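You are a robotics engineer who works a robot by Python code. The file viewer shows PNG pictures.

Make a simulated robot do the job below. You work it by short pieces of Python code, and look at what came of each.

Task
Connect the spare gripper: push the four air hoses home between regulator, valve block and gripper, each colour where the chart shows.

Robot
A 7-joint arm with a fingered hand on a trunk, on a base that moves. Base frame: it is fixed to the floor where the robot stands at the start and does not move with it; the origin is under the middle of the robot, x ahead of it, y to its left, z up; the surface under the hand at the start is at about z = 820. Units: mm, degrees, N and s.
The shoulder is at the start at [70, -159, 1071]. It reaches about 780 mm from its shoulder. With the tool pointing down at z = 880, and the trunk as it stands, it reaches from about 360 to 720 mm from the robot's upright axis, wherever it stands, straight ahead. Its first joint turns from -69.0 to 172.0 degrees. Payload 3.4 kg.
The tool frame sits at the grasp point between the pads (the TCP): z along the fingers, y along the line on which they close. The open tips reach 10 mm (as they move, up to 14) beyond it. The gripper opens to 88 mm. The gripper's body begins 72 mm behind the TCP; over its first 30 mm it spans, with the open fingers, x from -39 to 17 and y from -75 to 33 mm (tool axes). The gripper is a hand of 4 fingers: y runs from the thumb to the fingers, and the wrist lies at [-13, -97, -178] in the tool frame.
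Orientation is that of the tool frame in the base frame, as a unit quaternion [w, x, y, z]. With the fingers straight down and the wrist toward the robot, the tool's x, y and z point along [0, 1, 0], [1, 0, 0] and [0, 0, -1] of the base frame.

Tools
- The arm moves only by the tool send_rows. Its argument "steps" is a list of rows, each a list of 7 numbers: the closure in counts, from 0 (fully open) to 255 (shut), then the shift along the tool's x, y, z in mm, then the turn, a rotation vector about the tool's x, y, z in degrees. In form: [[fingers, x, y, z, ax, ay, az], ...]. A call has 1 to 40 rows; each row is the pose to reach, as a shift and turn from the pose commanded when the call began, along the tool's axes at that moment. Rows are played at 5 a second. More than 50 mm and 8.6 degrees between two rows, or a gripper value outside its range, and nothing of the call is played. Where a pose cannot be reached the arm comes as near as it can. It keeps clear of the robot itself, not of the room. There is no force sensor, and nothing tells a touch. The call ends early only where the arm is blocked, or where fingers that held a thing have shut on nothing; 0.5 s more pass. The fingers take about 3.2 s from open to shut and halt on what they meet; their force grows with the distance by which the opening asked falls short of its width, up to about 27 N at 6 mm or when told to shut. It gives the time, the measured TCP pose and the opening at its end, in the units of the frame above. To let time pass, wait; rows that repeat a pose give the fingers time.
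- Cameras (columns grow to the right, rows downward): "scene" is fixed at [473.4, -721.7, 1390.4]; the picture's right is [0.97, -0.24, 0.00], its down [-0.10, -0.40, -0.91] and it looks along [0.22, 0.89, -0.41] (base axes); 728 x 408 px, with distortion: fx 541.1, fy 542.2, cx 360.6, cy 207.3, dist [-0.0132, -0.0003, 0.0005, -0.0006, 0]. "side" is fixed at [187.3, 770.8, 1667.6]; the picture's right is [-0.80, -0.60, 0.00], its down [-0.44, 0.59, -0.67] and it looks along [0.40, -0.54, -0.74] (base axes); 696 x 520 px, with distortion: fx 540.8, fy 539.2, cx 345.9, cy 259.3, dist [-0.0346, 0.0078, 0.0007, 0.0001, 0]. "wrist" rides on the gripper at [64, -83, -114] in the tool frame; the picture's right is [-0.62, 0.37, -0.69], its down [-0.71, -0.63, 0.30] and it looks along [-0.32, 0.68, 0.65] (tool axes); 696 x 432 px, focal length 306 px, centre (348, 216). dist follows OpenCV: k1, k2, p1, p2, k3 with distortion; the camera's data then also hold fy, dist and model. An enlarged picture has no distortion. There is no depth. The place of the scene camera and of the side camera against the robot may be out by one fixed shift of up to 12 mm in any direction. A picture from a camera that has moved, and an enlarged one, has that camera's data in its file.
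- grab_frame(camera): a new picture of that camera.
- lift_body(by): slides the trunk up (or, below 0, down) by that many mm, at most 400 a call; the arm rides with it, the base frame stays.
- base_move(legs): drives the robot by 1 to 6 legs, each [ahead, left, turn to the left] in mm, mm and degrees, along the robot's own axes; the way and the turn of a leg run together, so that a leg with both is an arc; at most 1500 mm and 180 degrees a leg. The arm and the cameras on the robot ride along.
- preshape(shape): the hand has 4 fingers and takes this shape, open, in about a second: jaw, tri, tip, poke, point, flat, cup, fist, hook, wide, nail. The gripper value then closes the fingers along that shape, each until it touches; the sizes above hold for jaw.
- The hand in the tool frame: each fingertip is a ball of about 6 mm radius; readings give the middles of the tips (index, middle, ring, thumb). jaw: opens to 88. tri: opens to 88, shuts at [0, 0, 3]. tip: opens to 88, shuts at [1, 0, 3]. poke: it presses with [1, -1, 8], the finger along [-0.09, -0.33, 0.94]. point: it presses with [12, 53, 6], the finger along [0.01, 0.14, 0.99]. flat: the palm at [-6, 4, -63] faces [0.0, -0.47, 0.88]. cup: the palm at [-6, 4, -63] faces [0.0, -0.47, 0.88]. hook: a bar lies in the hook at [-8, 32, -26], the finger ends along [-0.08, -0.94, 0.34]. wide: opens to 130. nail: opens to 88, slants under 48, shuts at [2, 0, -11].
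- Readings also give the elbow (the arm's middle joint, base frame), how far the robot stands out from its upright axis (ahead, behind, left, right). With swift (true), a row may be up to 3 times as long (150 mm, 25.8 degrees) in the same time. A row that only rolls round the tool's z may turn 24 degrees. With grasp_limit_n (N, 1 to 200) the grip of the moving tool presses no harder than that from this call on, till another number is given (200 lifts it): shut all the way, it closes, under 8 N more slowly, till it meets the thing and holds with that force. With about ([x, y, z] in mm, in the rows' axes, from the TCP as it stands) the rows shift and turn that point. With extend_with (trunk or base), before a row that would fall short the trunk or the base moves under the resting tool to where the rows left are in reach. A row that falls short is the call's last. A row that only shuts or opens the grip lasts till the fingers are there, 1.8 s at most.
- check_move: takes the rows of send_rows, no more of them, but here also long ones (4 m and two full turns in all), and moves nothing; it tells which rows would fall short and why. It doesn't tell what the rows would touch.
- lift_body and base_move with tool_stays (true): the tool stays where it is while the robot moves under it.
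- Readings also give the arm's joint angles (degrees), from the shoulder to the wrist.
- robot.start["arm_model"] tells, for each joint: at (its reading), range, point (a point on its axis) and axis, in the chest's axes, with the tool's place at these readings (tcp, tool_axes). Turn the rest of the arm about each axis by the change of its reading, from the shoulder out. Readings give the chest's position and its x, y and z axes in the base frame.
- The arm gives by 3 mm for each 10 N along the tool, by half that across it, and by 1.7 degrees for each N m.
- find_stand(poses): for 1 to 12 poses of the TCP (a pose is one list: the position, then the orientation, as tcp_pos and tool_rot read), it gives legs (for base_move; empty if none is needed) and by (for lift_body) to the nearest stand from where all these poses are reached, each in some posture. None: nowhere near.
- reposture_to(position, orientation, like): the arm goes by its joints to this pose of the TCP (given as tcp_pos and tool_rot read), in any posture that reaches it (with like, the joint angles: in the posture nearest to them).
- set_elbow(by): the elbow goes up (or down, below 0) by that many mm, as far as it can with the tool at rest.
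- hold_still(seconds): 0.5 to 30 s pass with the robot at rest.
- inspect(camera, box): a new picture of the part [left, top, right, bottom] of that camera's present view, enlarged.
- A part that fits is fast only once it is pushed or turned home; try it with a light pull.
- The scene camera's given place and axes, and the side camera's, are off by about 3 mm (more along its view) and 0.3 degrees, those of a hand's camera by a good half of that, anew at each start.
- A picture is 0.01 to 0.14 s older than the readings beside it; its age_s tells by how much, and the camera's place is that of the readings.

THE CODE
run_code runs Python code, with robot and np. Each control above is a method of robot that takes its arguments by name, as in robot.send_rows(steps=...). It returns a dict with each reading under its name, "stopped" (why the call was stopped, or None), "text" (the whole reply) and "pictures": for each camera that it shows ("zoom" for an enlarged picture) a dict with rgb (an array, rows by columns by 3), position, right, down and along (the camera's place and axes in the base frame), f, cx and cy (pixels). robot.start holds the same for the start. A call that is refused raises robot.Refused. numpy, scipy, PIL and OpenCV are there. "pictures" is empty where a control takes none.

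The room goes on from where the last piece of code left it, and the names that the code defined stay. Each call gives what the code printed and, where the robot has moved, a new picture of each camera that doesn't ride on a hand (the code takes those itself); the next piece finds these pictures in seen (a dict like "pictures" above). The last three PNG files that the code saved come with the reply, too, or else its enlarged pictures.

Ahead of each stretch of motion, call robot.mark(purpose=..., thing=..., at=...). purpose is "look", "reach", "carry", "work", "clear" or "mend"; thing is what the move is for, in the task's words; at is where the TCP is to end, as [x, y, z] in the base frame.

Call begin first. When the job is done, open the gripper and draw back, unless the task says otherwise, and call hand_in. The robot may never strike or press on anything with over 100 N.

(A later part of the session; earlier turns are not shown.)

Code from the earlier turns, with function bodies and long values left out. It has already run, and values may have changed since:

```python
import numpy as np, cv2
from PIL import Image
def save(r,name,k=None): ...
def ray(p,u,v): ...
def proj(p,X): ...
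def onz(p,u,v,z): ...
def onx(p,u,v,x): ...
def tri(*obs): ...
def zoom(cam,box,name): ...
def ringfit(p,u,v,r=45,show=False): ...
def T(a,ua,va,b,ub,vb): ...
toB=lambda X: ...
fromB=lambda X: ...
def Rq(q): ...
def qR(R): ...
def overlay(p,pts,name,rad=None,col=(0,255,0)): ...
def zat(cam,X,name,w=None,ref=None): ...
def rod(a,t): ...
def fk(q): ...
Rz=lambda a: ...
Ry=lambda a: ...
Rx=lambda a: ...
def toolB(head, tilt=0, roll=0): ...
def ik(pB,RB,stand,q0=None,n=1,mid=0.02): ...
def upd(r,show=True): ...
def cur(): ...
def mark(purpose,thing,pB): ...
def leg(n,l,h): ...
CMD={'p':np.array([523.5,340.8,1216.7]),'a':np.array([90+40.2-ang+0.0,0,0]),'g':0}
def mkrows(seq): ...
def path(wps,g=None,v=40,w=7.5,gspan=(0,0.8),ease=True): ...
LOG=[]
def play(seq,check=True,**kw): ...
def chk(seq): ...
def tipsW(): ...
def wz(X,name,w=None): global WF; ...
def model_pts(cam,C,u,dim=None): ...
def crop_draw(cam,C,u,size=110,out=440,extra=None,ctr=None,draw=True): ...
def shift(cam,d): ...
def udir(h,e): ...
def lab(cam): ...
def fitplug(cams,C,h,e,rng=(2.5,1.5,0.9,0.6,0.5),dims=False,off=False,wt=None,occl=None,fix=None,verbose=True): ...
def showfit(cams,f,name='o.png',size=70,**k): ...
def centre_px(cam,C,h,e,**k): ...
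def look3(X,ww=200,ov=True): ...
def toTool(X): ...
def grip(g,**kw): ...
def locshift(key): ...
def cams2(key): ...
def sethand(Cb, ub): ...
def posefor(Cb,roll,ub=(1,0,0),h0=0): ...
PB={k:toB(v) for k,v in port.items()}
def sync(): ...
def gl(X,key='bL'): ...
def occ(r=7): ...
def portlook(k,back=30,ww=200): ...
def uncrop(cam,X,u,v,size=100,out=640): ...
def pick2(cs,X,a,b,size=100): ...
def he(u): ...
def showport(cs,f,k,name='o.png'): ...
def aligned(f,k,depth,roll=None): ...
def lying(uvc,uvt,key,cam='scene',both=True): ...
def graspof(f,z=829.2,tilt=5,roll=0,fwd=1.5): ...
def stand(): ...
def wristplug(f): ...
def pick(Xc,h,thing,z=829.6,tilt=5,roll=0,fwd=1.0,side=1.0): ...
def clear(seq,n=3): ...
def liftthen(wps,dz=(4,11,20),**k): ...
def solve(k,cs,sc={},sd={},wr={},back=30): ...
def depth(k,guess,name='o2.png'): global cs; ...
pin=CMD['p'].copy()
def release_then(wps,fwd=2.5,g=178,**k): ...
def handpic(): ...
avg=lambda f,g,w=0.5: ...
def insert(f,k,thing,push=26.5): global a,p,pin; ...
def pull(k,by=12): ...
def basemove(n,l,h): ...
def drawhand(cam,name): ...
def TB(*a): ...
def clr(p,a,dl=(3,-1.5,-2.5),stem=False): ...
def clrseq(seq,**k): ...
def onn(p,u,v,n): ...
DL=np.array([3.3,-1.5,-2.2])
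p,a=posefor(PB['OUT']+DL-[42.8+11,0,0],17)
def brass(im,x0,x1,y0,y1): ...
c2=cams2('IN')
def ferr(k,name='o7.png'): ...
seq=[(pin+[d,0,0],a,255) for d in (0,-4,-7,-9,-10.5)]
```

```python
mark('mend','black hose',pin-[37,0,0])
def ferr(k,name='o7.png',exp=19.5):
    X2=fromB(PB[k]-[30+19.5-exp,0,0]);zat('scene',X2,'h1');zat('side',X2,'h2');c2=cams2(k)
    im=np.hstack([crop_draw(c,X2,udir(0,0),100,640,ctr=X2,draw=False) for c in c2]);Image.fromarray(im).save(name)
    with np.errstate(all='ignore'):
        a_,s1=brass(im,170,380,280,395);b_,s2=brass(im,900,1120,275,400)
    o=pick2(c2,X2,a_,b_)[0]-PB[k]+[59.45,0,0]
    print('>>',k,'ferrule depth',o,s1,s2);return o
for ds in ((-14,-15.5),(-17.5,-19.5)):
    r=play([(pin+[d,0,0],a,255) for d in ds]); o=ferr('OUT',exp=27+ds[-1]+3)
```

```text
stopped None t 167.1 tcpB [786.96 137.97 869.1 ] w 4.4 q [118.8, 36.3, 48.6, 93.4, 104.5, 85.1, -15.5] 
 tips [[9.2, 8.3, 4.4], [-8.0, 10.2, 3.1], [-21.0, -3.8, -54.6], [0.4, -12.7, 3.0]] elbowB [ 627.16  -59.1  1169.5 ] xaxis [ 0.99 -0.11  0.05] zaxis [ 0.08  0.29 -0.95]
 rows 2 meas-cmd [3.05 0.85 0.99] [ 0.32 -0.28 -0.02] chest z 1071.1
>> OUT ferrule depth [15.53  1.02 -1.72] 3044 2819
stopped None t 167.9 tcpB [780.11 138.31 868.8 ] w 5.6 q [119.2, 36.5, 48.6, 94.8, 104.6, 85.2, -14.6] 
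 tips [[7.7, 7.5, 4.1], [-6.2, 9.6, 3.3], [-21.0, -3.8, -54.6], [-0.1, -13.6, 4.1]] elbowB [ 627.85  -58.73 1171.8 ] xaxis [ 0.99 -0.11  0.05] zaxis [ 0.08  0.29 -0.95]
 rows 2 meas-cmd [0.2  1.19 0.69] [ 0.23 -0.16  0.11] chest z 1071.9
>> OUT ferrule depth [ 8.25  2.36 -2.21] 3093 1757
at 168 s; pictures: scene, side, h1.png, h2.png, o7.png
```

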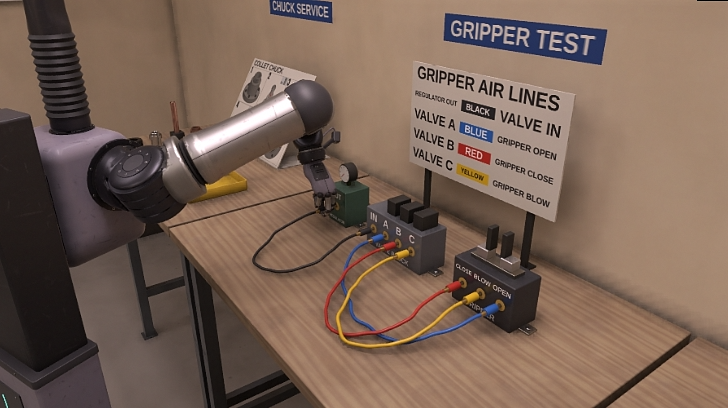

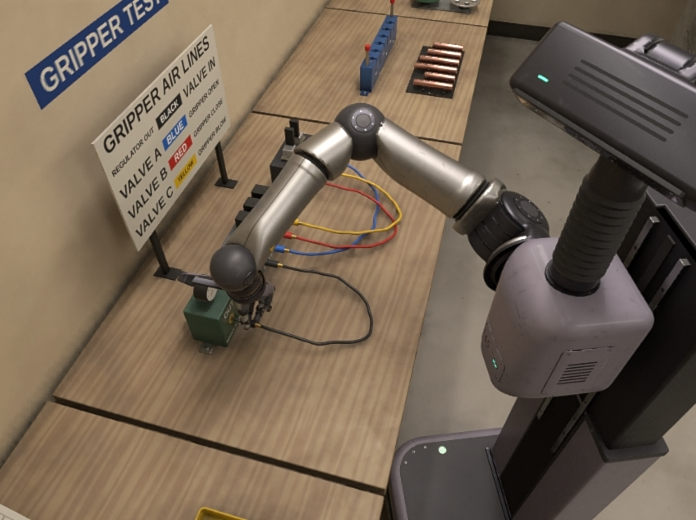

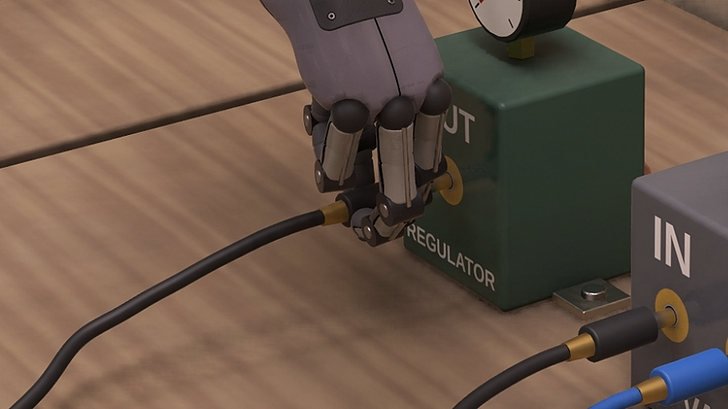

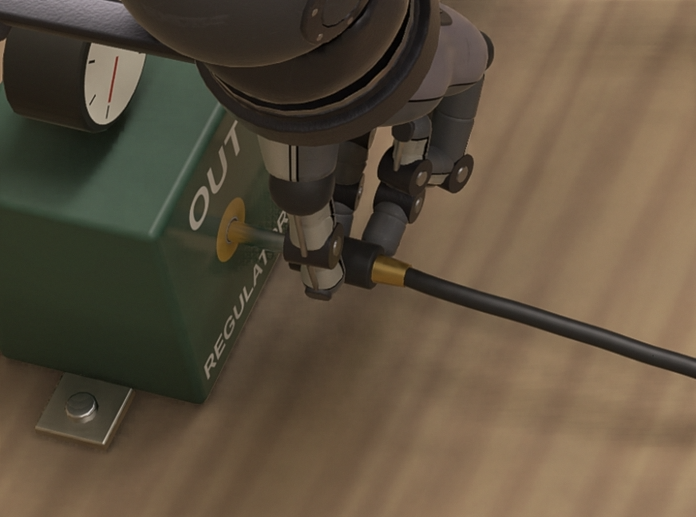

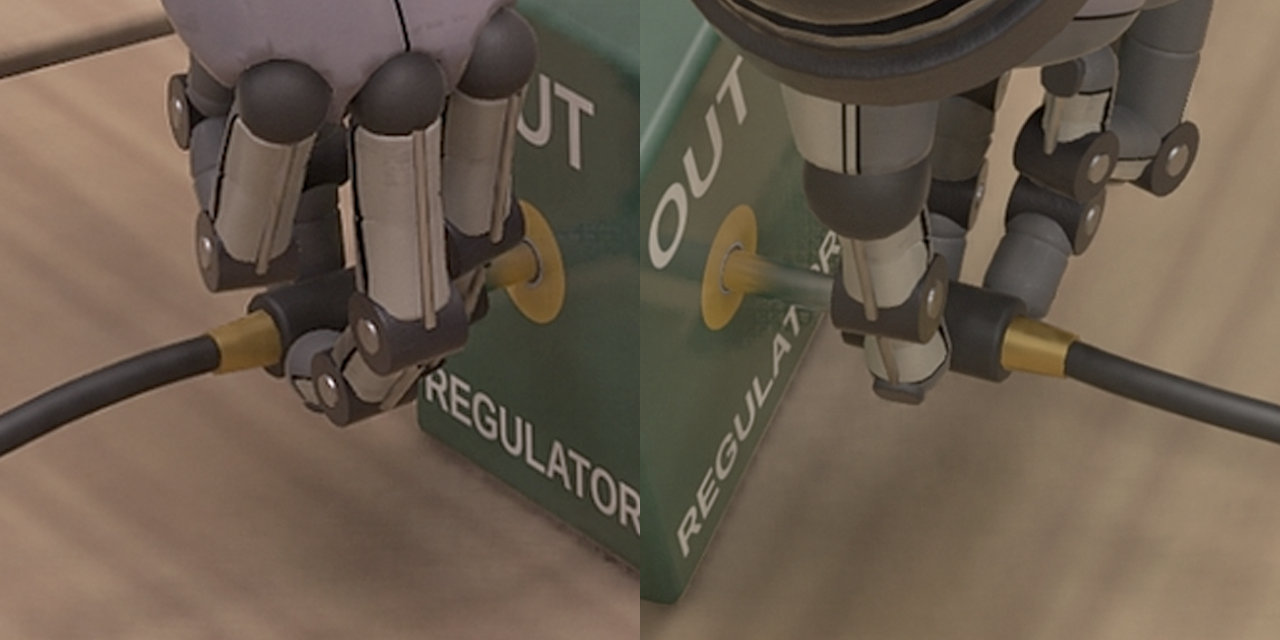

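```python
r=play(path([(pin-[36,0,0],a)],v=6))
cs=portlook('OUT')
X2=fromB(PB['IN']-[30,0,0])
for a_,b_ in [((238,347),(1065,337)),((234,354),(1064,345))]:
    P_,e=pick2(c2,X2,a_,b_);print('IN',P_-PB['IN']+[65.5,0,0],e)
```

```text
stopped None t 169.2 tcpB [764.93 138.82 868.6 ] w 5.9 q [120.4, 37.6, 48.4, 99.1, 104.5, 84.9, -11.7] 
 tips [[7.5, 7.3, 4.5], [-6.2, 9.6, 3.3], [-21.0, -3.8, -54.6], [-1.2, -13.1, 2.6]] elbowB [ 626.42  -68.06 1171.8 ] xaxis [ 0.99 -0.11  0.05] zaxis [ 0.08  0.29 -0.95]
 rows 5 meas-cmd [1.52 1.7  0.49] [ 0.23 -0.16  0.11] chest z 1071.9
IN [18.78 -0.93  0.32] [0.4, 0.4]
IN [18.68 -0.27 -1.01] [0.2, 0.2]
at 169 s; pictures: scene, side, h2.png, w1.png, o.png
```

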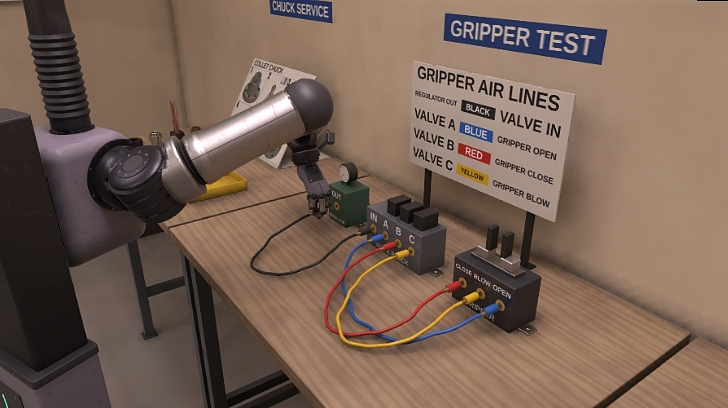

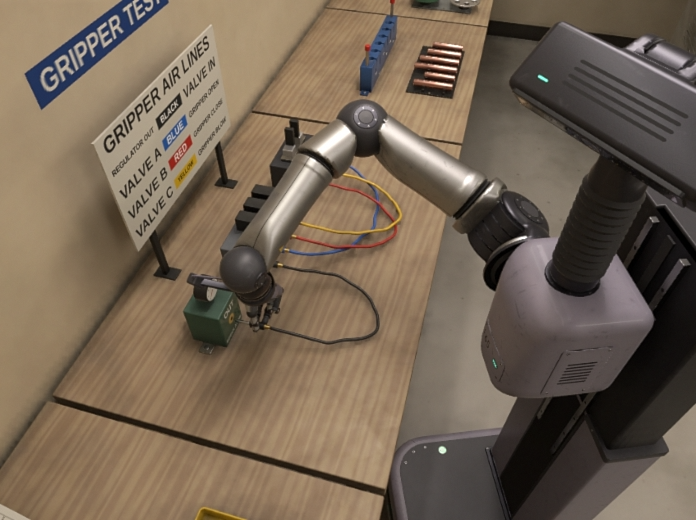

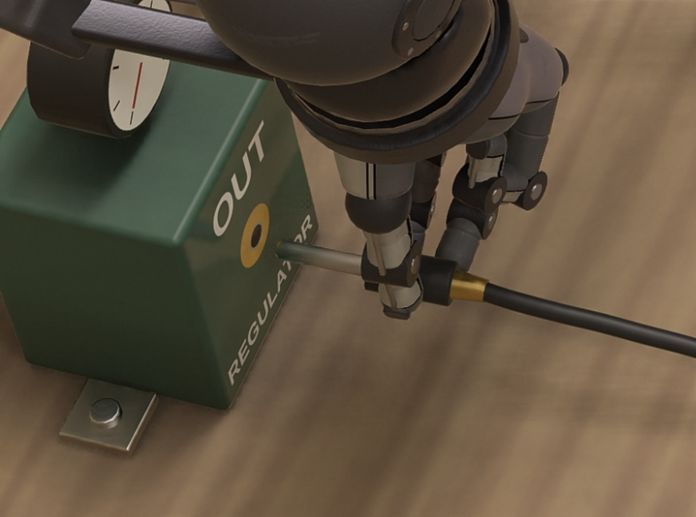

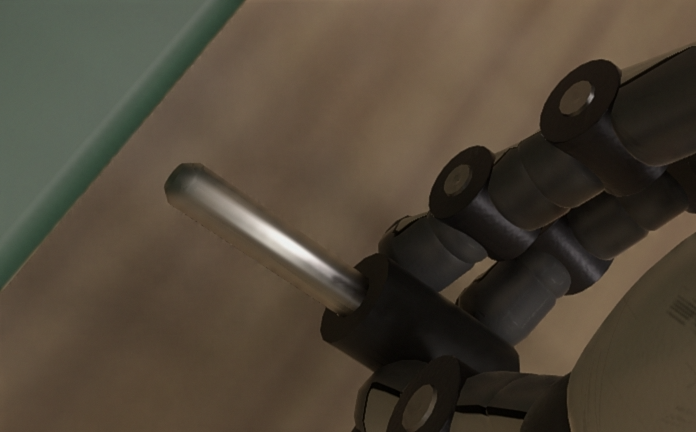

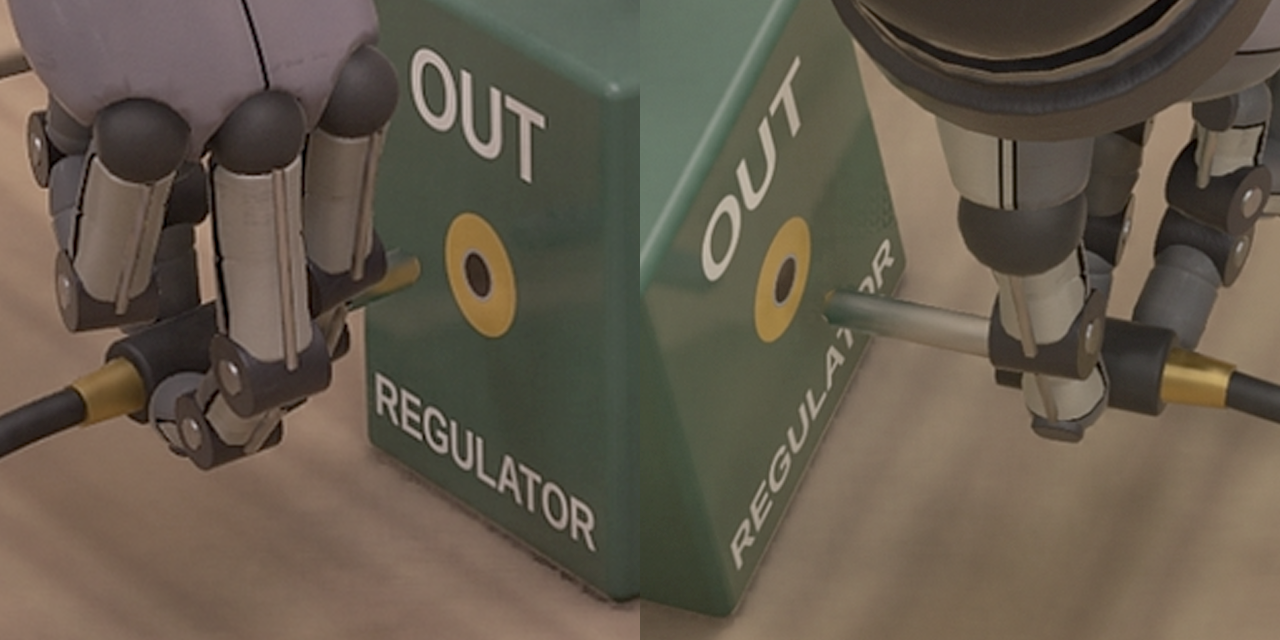

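```python
f=solve('OUT',cs,{'fer':(77,404),'tip':(402,270)},{'tip':(841,308),'fer':(1230,389)},{'tip':(188,186),'face':(355,298)})
```

```text
cost 7.55 wrist shift [-2.87 -3.47 -3.72] sd h,e [0.26 0.31]
tip-port [-9.04  4.46  2.56] ctr-port [-51.61   1.35  -0.68] h,e 4.1778810802559745 4.335366074349174
at 169 s; pictures: o.png, o2.png
```

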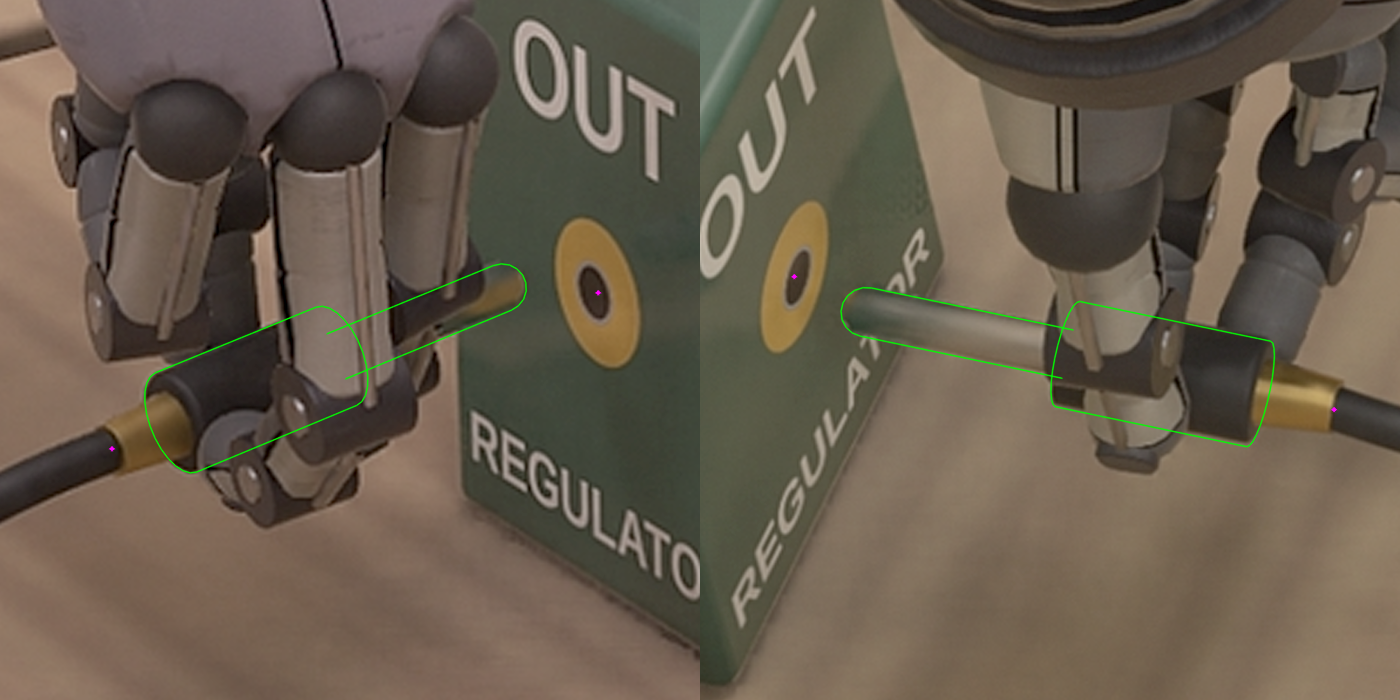

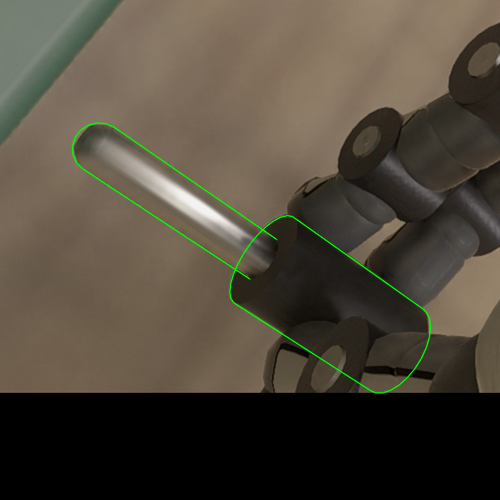

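```python
p,a=aligned(f,'OUT',7);print(p,a,clr(p+[19,0,0],a)[:2])
if [c for c in clr(p+[19,0,0],a) if c[1]=='gauge'][0][0]>7:
    mark('mend','black hose',p+[12,0,0])
    r=play(path([(p-[13,0,0],a),(p,a)],v=5,w=4)); o=ferr('OUT',exp=7)
    if o[0]>4.8 and r['fingertips'][3][0]>-2.6:
        r=play(path([(p+[20.5,0,0],a)],v=5));pin=CMD['p'].copy(); o=ferr('OUT')
```

```text
in hand {'c': array([-1.19, -3.74,  4.79]), 'u': array([ 0.98, -0.18,  0.02])}
[779.11 135.7  868.7 ] [-10.82  -1.78  17.  ] [(2.2, 'reg', 'thumb'), (15.5, 'gauge', 'thumb')]
stopped None t 171.0 tcpB [778.79 137.43 869.1 ] w 5.1 q [117.6, 36.2, 49.4, 90.3, 109.6, 87.6, -15.9] 
 tips [[7.5, 7.3, 4.5], [-7.0, 9.5, 3.5], [-21.0, -3.8, -54.6], [-0.4, -13.2, 2.8]] elbowB [ 629.62  -55.34 1169.4 ] xaxis [ 0.98 -0.18 -0.03] zaxis [ 0.02  0.3  -0.95]
 rows 7 meas-cmd [-0.32  1.73  0.4 ] [ 0.39 -0.01  0.03] chest z 1071.9
>> OUT ferrule depth [ 7.14  0.88 -1.92] 2979 1661
stopped None t 172.5 tcpB [793.91 136.51 869.9 ] w 5.2 q [116.0, 34.6, 49.7, 84.8, 110.0, 88.3, -19.6] 
 tips [[7.5, 7.3, 4.5], [-6.5, 9.7, 3.2], [-21.0, -3.8, -54.6], [-2.6, -13.4, 2.9]] elbowB [ 636.93  -51.24 1159.4 ] xaxis [ 0.98 -0.18 -0.03] zaxis [ 0.02  0.3  -0.95]
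 rows 6 meas-cmd [-5.7   0.81  1.2 ] [0.21 0.16 0.05] chest z 1070.8
t: 172.5
tcp_pos: [688.2, 418.7, 869.9]
tool_rot: [-0.147, 0.984, 0.095, -0.031]
grip_width: 5.2
shape: tri
fingertips: [[7.5, 7.3, 4.5], [-6.5, 9.7, 3.2], [-21.0, -3.8, -54.6], [-2.6, -13.4, 2.9]]
joint angles: [116.0, 34.6, 49.7, 84.8, 110.0, 88.3, -19.6]
elbow: [611.2, 186.4, 1159.4]
joints allow a turn about the tool's z of: [230.0, -140.0]
trunk travel left (down, up): [-694.0, 146.0]
robot x, y, heading: [191.2, 201.0, 43.5]
stands out: [625.0, 252.0, 258.0, 378.0]
chest position: [187.2, 202.4, 1070.8]
chest axes: [[0.7279, 0.6857, 0.0009], [-0.6857, 0.7279, 0.0005], [-0.0003, -0.001, 1.0]]
>> OUT ferrule depth [19.48  1.08 -0.97] 3001 1703
at 173 s; pictures: scene, side, h1.png, h2.png, o7.png
```

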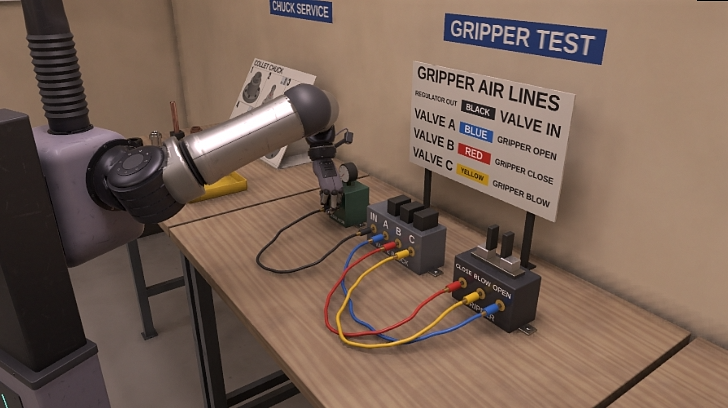

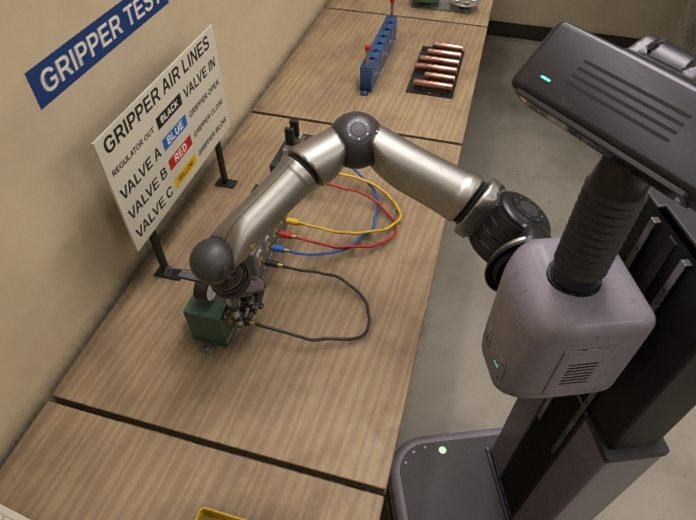

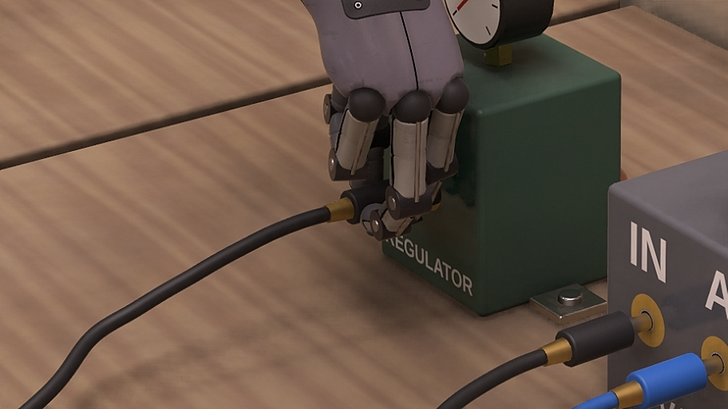

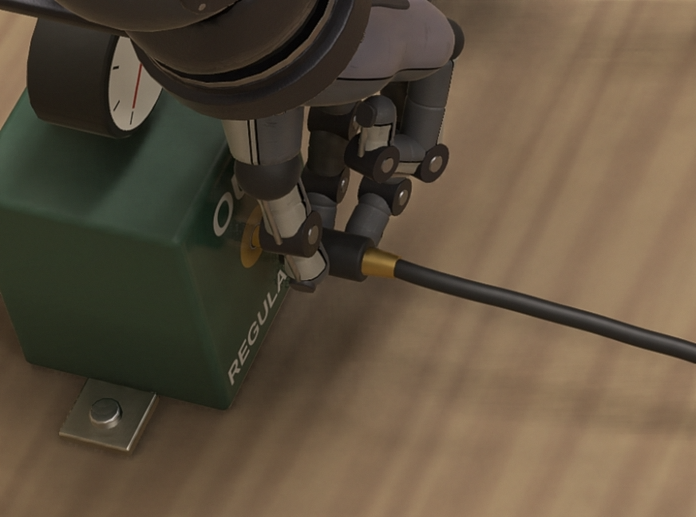

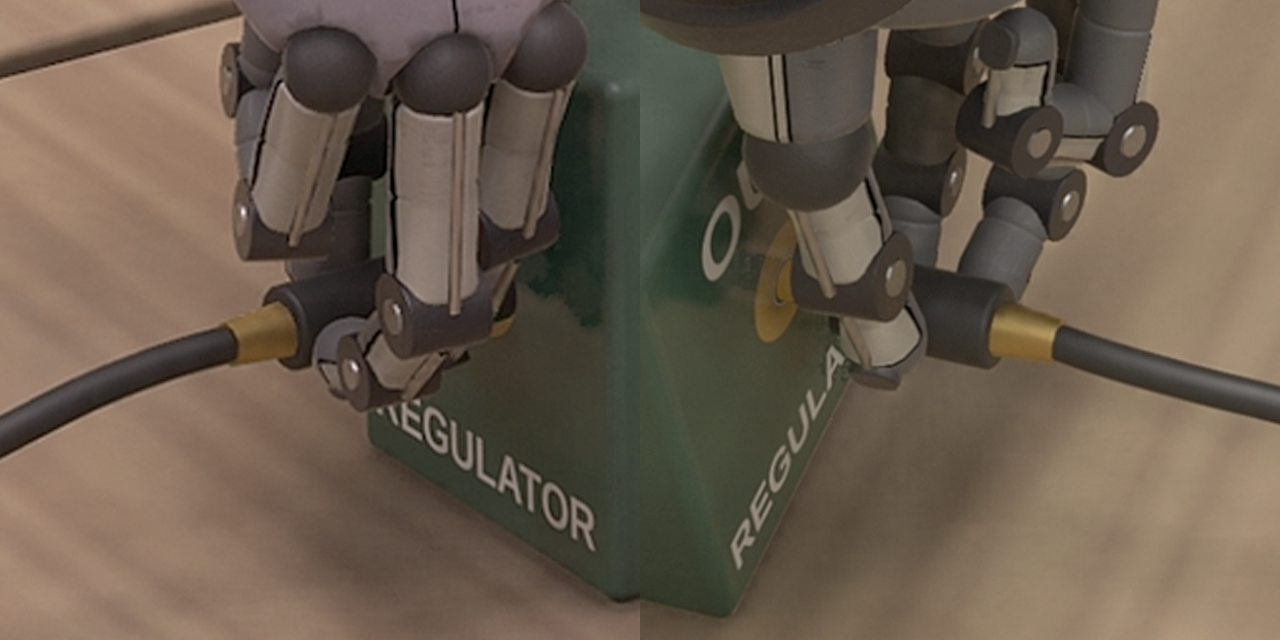

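```python
def fimg(k):
    X2=fromB(PB[k]-[30,0,0]);zat('scene',X2,'h1');zat('side',X2,'h2');c2=cams2(k)
    return np.hstack([crop_draw(c,X2,udir(0,0),100,640,ctr=X2,draw=False) for c in c2]),c2,X2
REF=np.array(Image.open('o5.png'))
def track(k,ref=None,im=None):
    ref=REF if ref is None else ref
    im_,c2,X2=fimg(k); im=im_ if im is None else im; out=[]
    ch=lambda I:cv2.GaussianBlur(np.clip(I[...,0].astype(np.float32)-I[...,2],0,75),(0,0),1.5)
    for (x0,x1,y0,y1),pt in (((205,305,308,372),(230,347)),((982,1085,302,372),(1058,345))):
        Tm=ch(ref)[y0:y1,x0:x1];Rg=ch(im)[y0-30:y1+30,x0-30:x1+30]
        m=cv2.matchTemplate(Rg,Tm,cv2.TM_CCOEFF_NORMED);m=cv2.resize(m,None,fx=10,fy=10,interpolation=cv2.INTER_CUBIC)
        j,i=np.unravel_index(m.argmax(),m.shape);out.append((pt[0]+(i+.5)/10-.5-30,pt[1]+(j+.5)/10-.5-30))
    o=pick2(c2,X2,*out)[0]-PB[k]+[65.5,0,0];print('>>',k,'tracked depth',o,np.array(out).ravel());Image.fromarray(im).save('o7.png');return o
o=track('OUT')
seq=[(pin+[d,0,0],a,255) for d in (0.3,0.8,1.6,2.6,3.4,4)]
r=play(seq,grasp_limit_n=22)
o=track('OUT')
```

```text
>> OUT tracked depth [19.15  0.07  0.08] [ 230.45  344.35 1057.95  342.45]
stopped None t 173.9 tcpB [796.96 135.52 869.7 ] w 3.4 q [115.6, 34.3, 49.7, 83.8, 110.0, 88.4, -20.3] 
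 tips [[6.4, 6.7, 3.8], [-10.1, 10.0, 3.0], [-21.0, -3.8, -54.6], [-2.7, -13.1, 2.5]] elbowB [ 635.38  -47.29 1162.2 ] xaxis [ 0.98 -0.17 -0.03] zaxis [ 0.02  0.3  -0.95]
 rows 6 meas-cmd [-6.65 -0.18  1.  ] [0.2  0.11 0.39] chest z 1071.5
t: 173.9
tcp_pos: [691.4, 418.9, 869.7]
tool_rot: [-0.147, 0.984, 0.098, -0.031]
grip_width: 3.4
shape: tri
fingertips: [[6.4, 6.7, 3.8], [-10.1, 10.0, 3.0], [-21.0, -3.8, -54.6], [-2.7, -13.1, 2.5]]
joint angles: [115.6, 34.3, 49.7, 83.8, 110.0, 88.4, -20.3]
elbow: [608.3, 189.5, 1162.2]
joints allow a turn about the tool's z of: [230.0, -140.0]
trunk travel left (down, up): [-694.0, 146.0]
robot x, y, heading: [191.3, 201.1, 43.5]
stands out: [628.0, 252.0, 258.0, 376.0]
chest position: [186.0, 202.4, 1071.5]
chest axes: [[0.7279, 0.6857, 0.0015], [-0.6857, 0.7279, 0.0001], [-0.001, -0.0011, 1.0]]
>> OUT tracked depth [19.83  0.56 -0.12] [ 232.35  343.55 1052.65  344.55]
at 174 s; pictures: scene, side, h1.png, h2.png, o7.png
```

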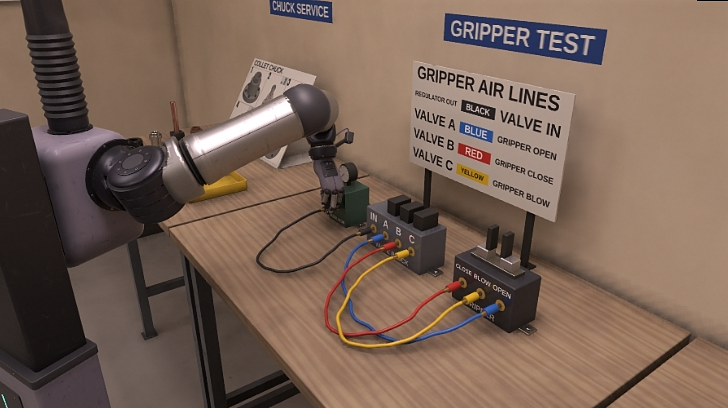

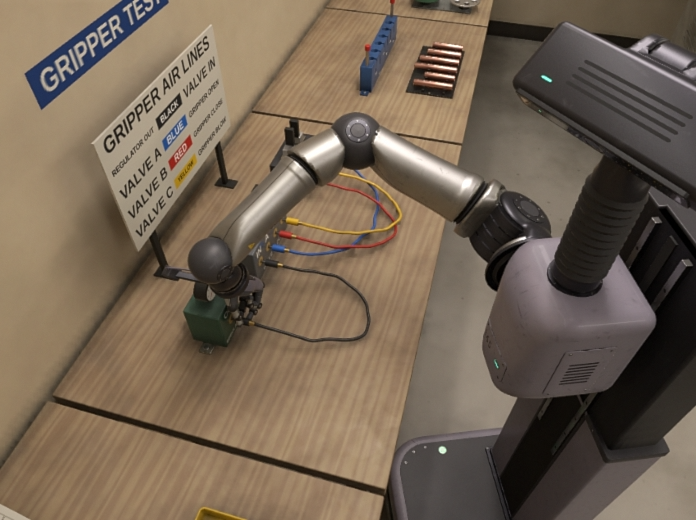

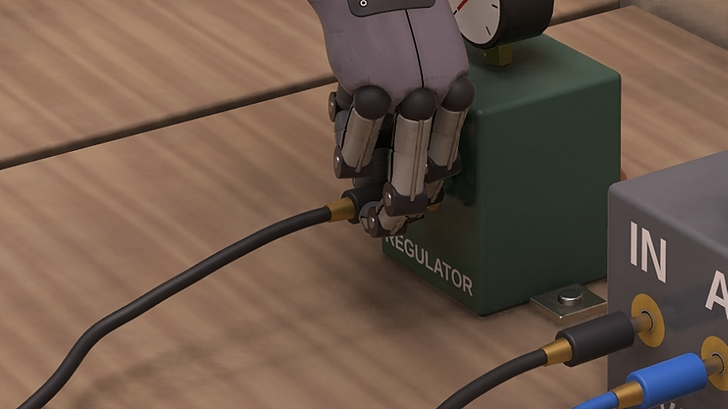

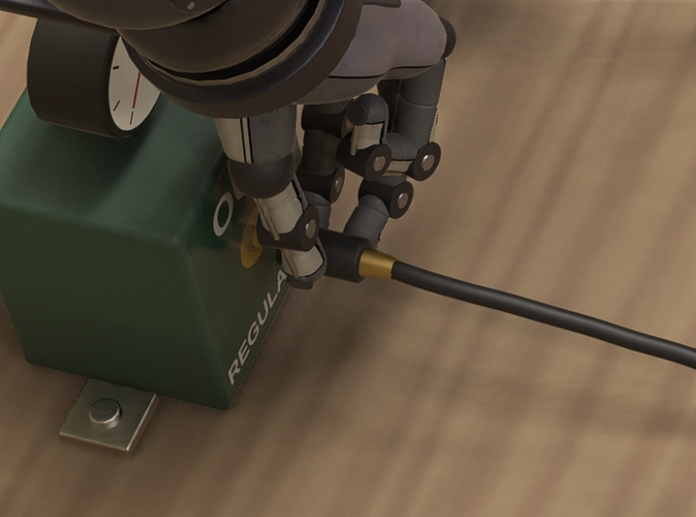

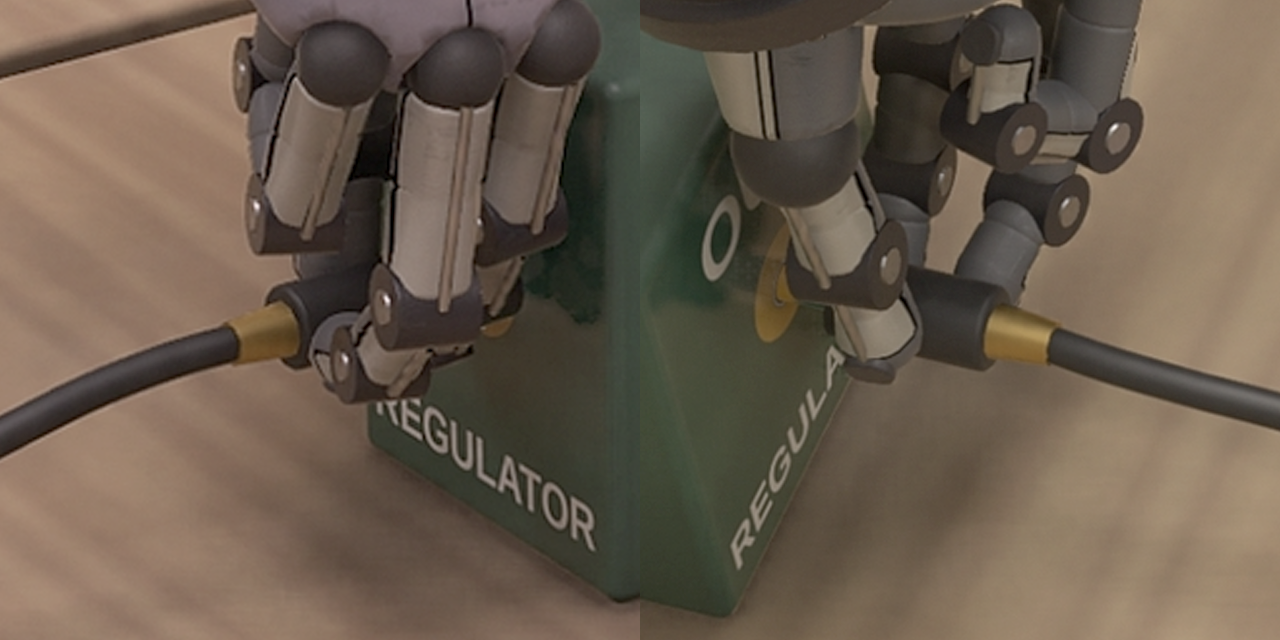

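```python
def pushpose(k,depth,a,c=(5,-2,4.2)):
    return PB[k]+DL-[42.8-depth,0,0]-toolB(*a)@np.array(c,float)
a2=np.array([-3.,8,12]);p2=pushpose('OUT',19.8,a2);print(p2,clr(p2+[14,0,0],a2)[:2])
mark('work','black hose',p2+[10,0,0])
pn=pin-[7,0,0]
seq=[(pin+[-1,0,0],a,255),(pn,a,255),(pn,a,190),(pn-[0.5,0,0],a,190)]+[(pn+(p2-pn)*t,a+(a2-a)*t,190) for t in (0.35,0.7,1)]+[(p2,a2,255)]
r=play(seq,grasp_limit_n=22);a=a2
o=track('OUT')
```

```text
[785.86 138.45 868.23] [(0.6, 'reg', 'dip'), (27.9, 'gauge', 'thumb')]
stopped None t 177.9 tcpB [786.7  138.93 868.9 ] w 6.7 q [119.8, 32.6, 46.6, 95.2, 101.1, 85.9, -11.1] 
 tips [[8.4, 8.9, 4.5], [-8.5, 8.6, 2.8], [-21.6, -6.0, -51.4], [-0.5, -10.4, 1.9]] elbowB [ 629.5   -41.75 1178.4 ] xaxis [ 0.99 -0.08  0.14] zaxis [ 0.15  0.21 -0.97]
 rows 8 meas-cmd [0.83 0.48 0.67] [ 0.51 -0.28  0.04] chest z 1071.8
>> OUT tracked depth [19.63  0.52 -0.51] [ 231.25  346.35 1054.05  345.95]
at 178 s; pictures: scene, side, h1.png, h2.png, o7.png
```

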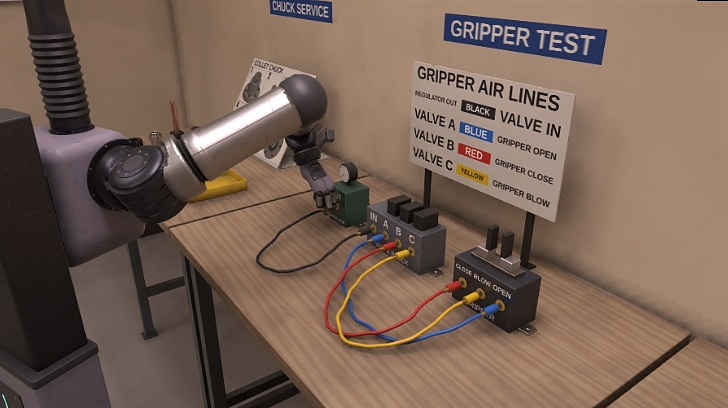

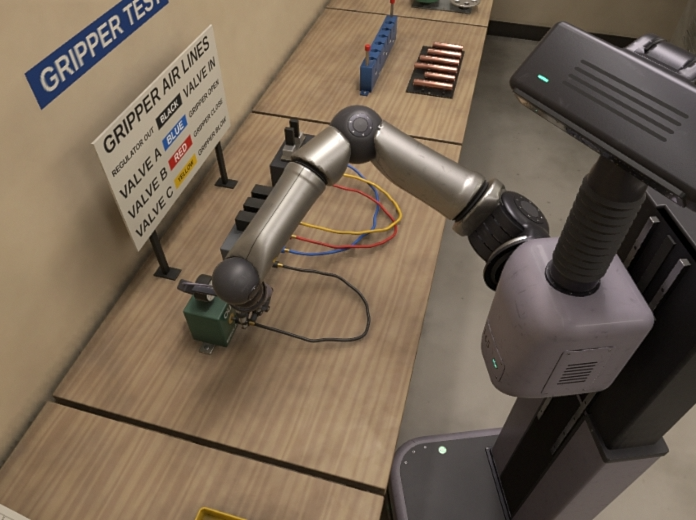

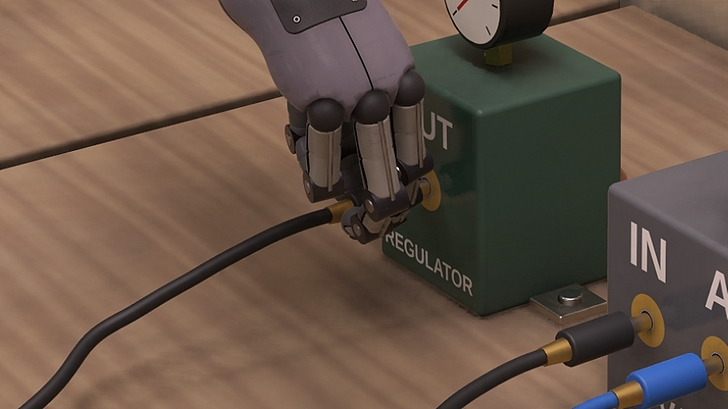

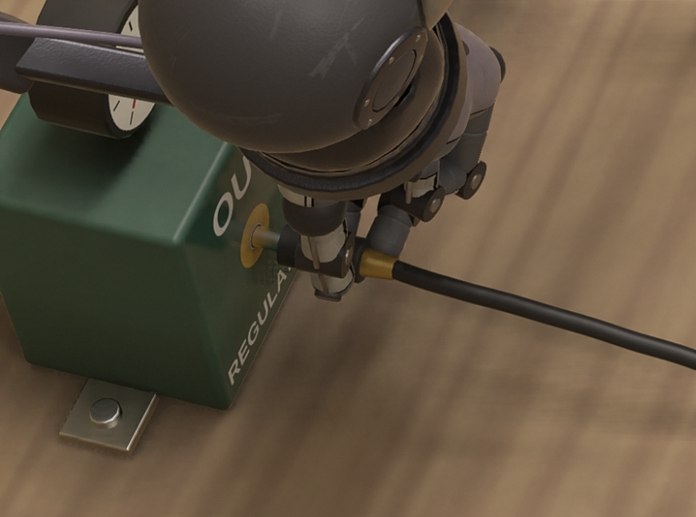

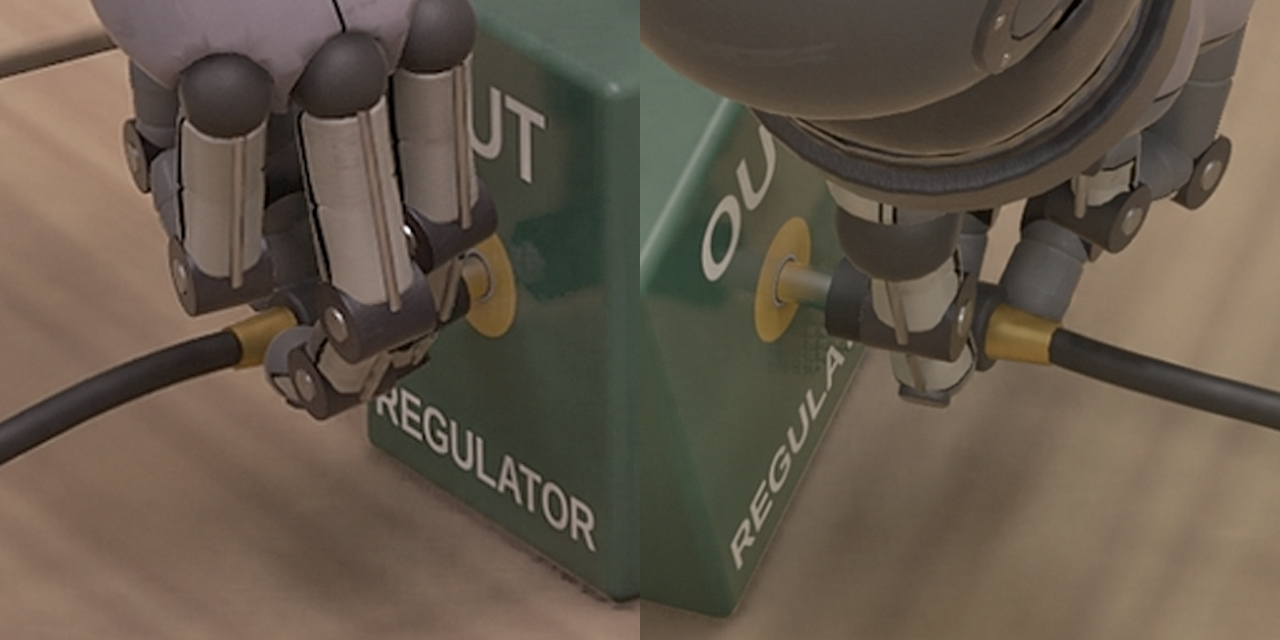

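```python
for ds in ((3,7,10),(12,14)):
    r=play([(p2+[d,0,0],a,255) for d in ds]); o=track('OUT')
    if LOG[-1][2][0]<-9 or r['stopped']: break
```

```text
stopped None t 179.2 tcpB [793.66 138.87 869.5 ] w 6.7 q [119.1, 32.1, 46.6, 92.8, 101.3, 86.0, -12.9] 
 tips [[1.1, 8.8, 3.0], [-7.6, 8.5, 1.8], [-20.8, -4.6, -55.2], [-3.0, -11.8, 2.3]] elbowB [ 632.49  -37.45 1173.7 ] xaxis [ 0.99 -0.08  0.14] zaxis [ 0.15  0.21 -0.97]
 rows 3 meas-cmd [-2.2   0.42  1.27] [ 0.42 -0.14  0.05] chest z 1071.3
>> OUT tracked depth [23.78  1.17 -0.82] [ 251.55  340.55 1027.65  344.45]
stopped None t 180.1 tcpB [794.98 139.21 869.5 ] w 5.2 q [118.8, 31.9, 46.6, 91.9, 101.4, 86.0, -13.6] 
 tips [[4.3, 8.0, 3.6], [-7.1, 9.4, 3.1], [-20.8, -4.6, -55.2], [-3.2, -10.8, 2.4]] elbowB [ 632.1  -36.  1173.4] xaxis [ 0.99 -0.08  0.14] zaxis [ 0.15  0.21 -0.97]
 rows 2 meas-cmd [-4.89  0.76  1.27] [ 0.42 -0.14  0.05] chest z 1071.0
t: 180.1
tcp_pos: [688.2, 421.6, 869.5]
tool_rot: [-0.118, 0.98, 0.153, 0.052]
grip_width: 5.2
shape: tri
fingertips: [[4.3, 8.0, 3.6], [-7.1, 9.4, 3.1], [-20.8, -4.6, -55.2], [-3.2, -10.8, 2.4]]
joint angles: [118.8, 31.9, 46.6, 91.9, 101.4, 86.0, -13.6]
elbow: [601.1, 198.8, 1173.4]
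joints allow a turn about the tool's z of: [240.0, -320.0]
trunk travel left (down, up): [-694.0, 146.0]
robot x, y, heading: [191.3, 201.1, 43.5]
stands out: [608.0, 252.0, 258.0, 367.0]
chest position: [185.4, 202.2, 1071.0]
chest axes: [[0.7279, 0.6857, 0.0014], [-0.6857, 0.7279, 0.0006], [-0.0006, -0.0014, 1.0]]
>> OUT tracked depth [24.44  0.32 -0.64] [ 260.35  338.75 1027.65  340.35]
at 180 s; pictures: scene, side, h1.png, h2.png, o7.png
```

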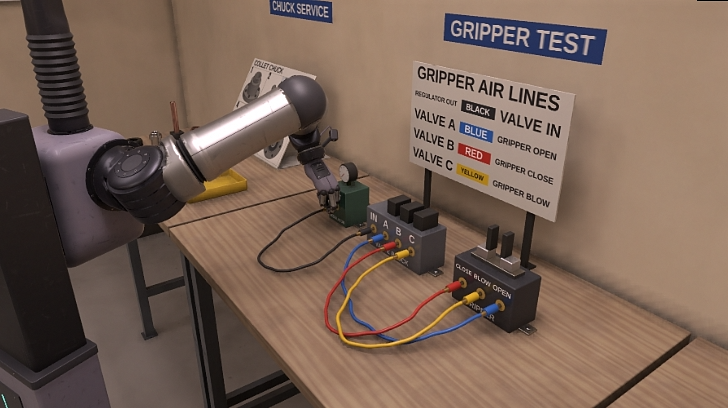

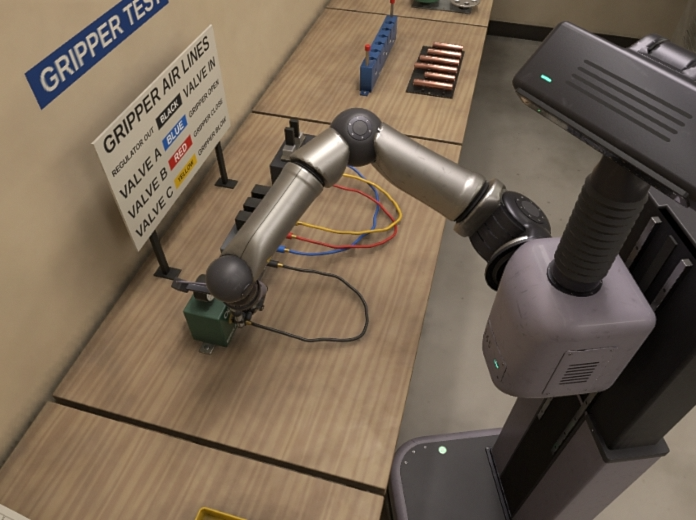

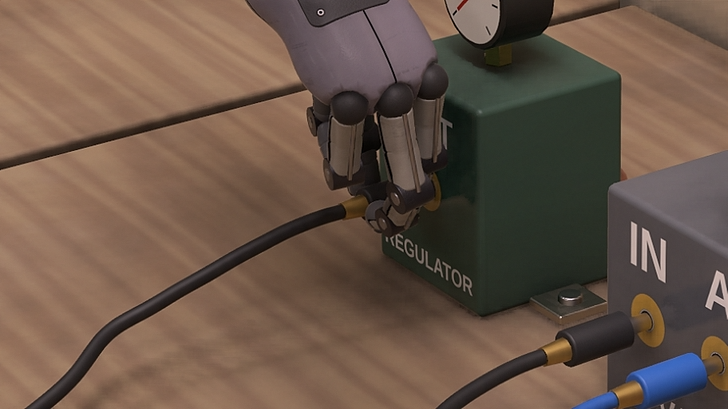

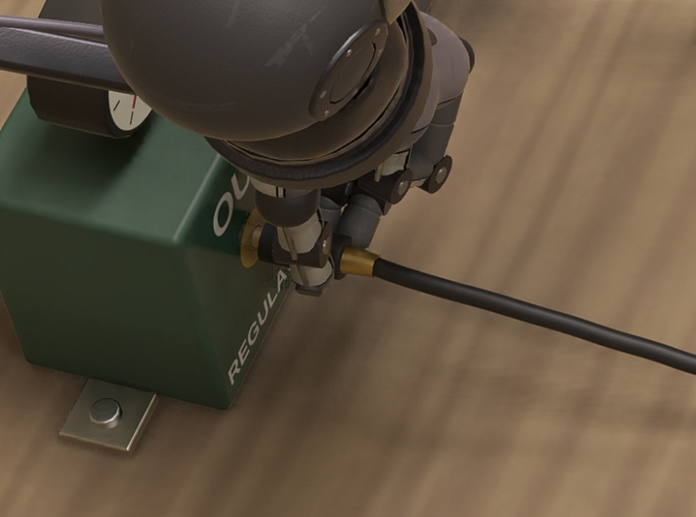

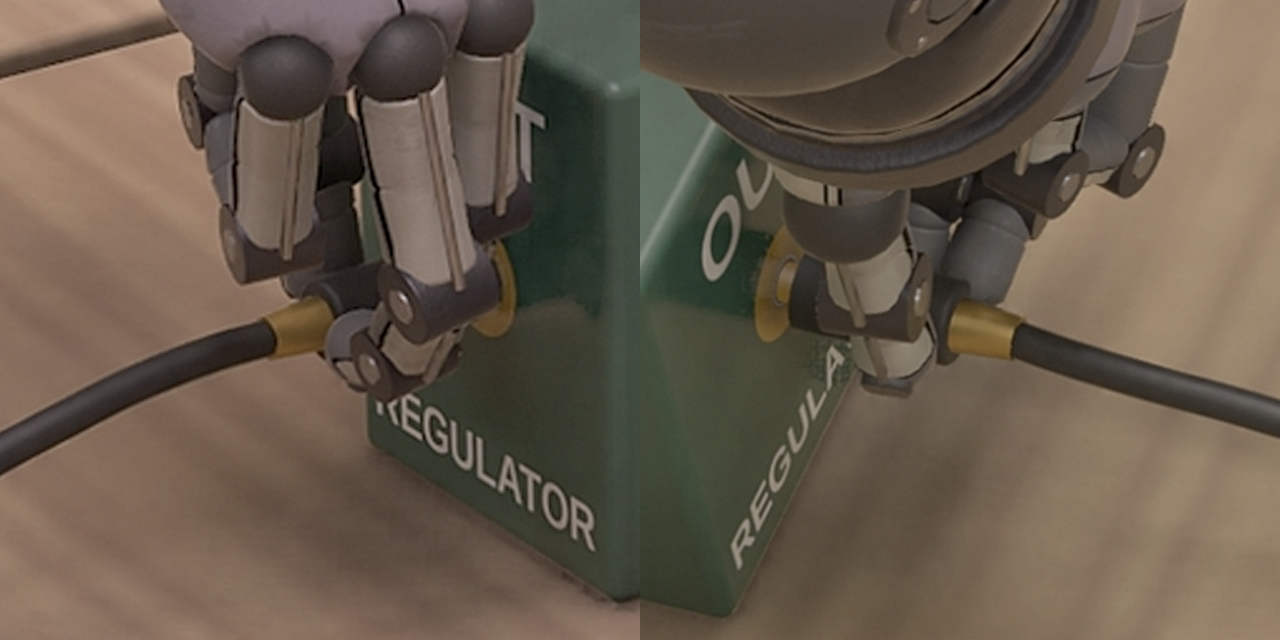

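```python
def track(k,ref=None,pts=((230,347),(1058,345)),name='o7.png'):
    ref=REF if ref is None else ref
    im,c2,X2=fimg(k); out=[]
    ch=lambda I:cv2.GaussianBlur(np.clip(I[...,0].astype(np.float32)-I[...,2],0,75),(0,0),1.5)
    for (x0,x1,y0,y1),pt,(l,r_) in zip(((205,305,308,372),(982,1085,302,372)),pts,((20,90),(90,20))):
        Tm=ch(ref)[y0:y1,x0:x1];Rg=ch(im)[y0-45:y1+25,x0-l:x1+r_]
        m=cv2.matchTemplate(Rg,Tm,cv2.TM_CCOEFF_NORMED);m=cv2.resize(m,None,fx=10,fy=10,interpolation=cv2.INTER_CUBIC)
        j,i=np.unravel_index(m.argmax(),m.shape);out.append((pt[0]+(i+.5)/10-.5-l,pt[1]+(j+.5)/10-.5-45))
    o=pick2(c2,X2,*out)[0]-PB[k]+[65.5,0,0];print('>>',k,'tracked depth',o,np.array(out).ravel());Image.fromarray(im).save(name);return o
o=track('OUT')
for ds in ((16,18),(19.5,21)):
    r=play([(p2+[d,0,0],a,255) for d in ds]); o=track('OUT')
    if LOG[-1][2][0]<-7.5 or r['stopped']: break
```

```text
>> OUT tracked depth [26.06  0.63 -0.98] [ 267.15  338.25 1016.55  340.15]
stopped None t 181.0 tcpB [797.17 139.31 869.3 ] w 5.2 q [118.5, 31.6, 46.7, 90.9, 101.5, 86.1, -14.2] 
 tips [[8.4, 7.9, 3.3], [-7.6, 10.0, 2.7], [-20.8, -4.6, -55.2], [-2.7, -9.7, 2.0]] elbowB [ 634.4   -32.61 1174.2 ] xaxis [ 0.99 -0.08  0.13] zaxis [ 0.15  0.2  -0.97]
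 rows 2 meas-cmd [-6.7   0.86  1.07] [0.36 0.11 0.07] chest z 1071.1
t: 181.0
tcp_pos: [690.2, 422.5, 869.3]
tool_rot: [-0.117, 0.98, 0.153, 0.05]
grip_width: 5.2
shape: tri
fingertips: [[8.4, 7.9, 3.3], [-7.6, 10.0, 2.7], [-20.8, -4.6, -55.2], [-2.7, -9.7, 2.0]]
joint angles: [118.5, 31.6, 46.7, 90.9, 101.5, 86.1, -14.2]
elbow: [602.0, 202.8, 1174.2]
joints allow a turn about the tool's z of: [240.0, -320.0]
trunk travel left (down, up): [-694.0, 146.0]
robot x, y, heading: [191.3, 201.1, 43.5]
stands out: [611.0, 252.0, 258.0, 365.0]
chest position: [184.9, 201.8, 1071.1]
chest axes: [[0.7279, 0.6857, 0.002], [-0.6857, 0.7279, 0.0005], [-0.0011, -0.0018, 1.0]]
>> OUT tracked depth [28.22  0.22 -1.1 ] [ 279.45  337.15 1003.85  334.75]
stopped None t 181.8 tcpB [799.84 139.54 869.9 ] w 4.9 q [118.3, 31.5, 46.7, 90.3, 101.6, 86.1, -14.6] 
 tips [[8.4, 7.9, 3.3], [-4.7, 8.6, 3.4], [-20.8, -4.6, -55.2], [-3.9, -10.6, 1.6]] elbowB [ 630.8   -36.02 1173.2 ] xaxis [ 0.99 -0.08  0.13] zaxis [ 0.15  0.2  -0.97]
 rows 2 meas-cmd [-7.02  1.09  1.67] [0.36 0.11 0.07] chest z 1071.4
t: 181.8
tcp_pos: [692.6, 423.7, 869.9]
tool_rot: [-0.117, 0.98, 0.153, 0.05]
grip_width: 4.9
shape: tri
fingertips: [[8.4, 7.9, 3.3], [-4.7, 8.6, 3.4], [-20.8, -4.6, -55.2], [-3.9, -10.6, 1.6]]
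joint angles: [118.3, 31.5, 46.7, 90.3, 101.6, 86.1, -14.6]
elbow: [599.9, 198.3, 1173.2]
joints allow a turn about the tool's z of: [240.0, -320.0]
trunk travel left (down, up): [-694.0, 146.0]
robot x, y, heading: [191.3, 201.1, 43.5]
stands out: [612.0, 252.0, 258.0, 365.0]
chest position: [184.5, 201.0, 1071.4]
chest axes: [[0.7279, 0.6857, 0.0025], [-0.6857, 0.7279, 0.0003], [-0.0016, -0.002, 1.0]]
>> OUT tracked depth [30.01  0.13 -1.1 ] [289.85 334.35 993.75 332.15]
at 182 s; pictures: scene, side, h1.png, h2.png, o7.png
```

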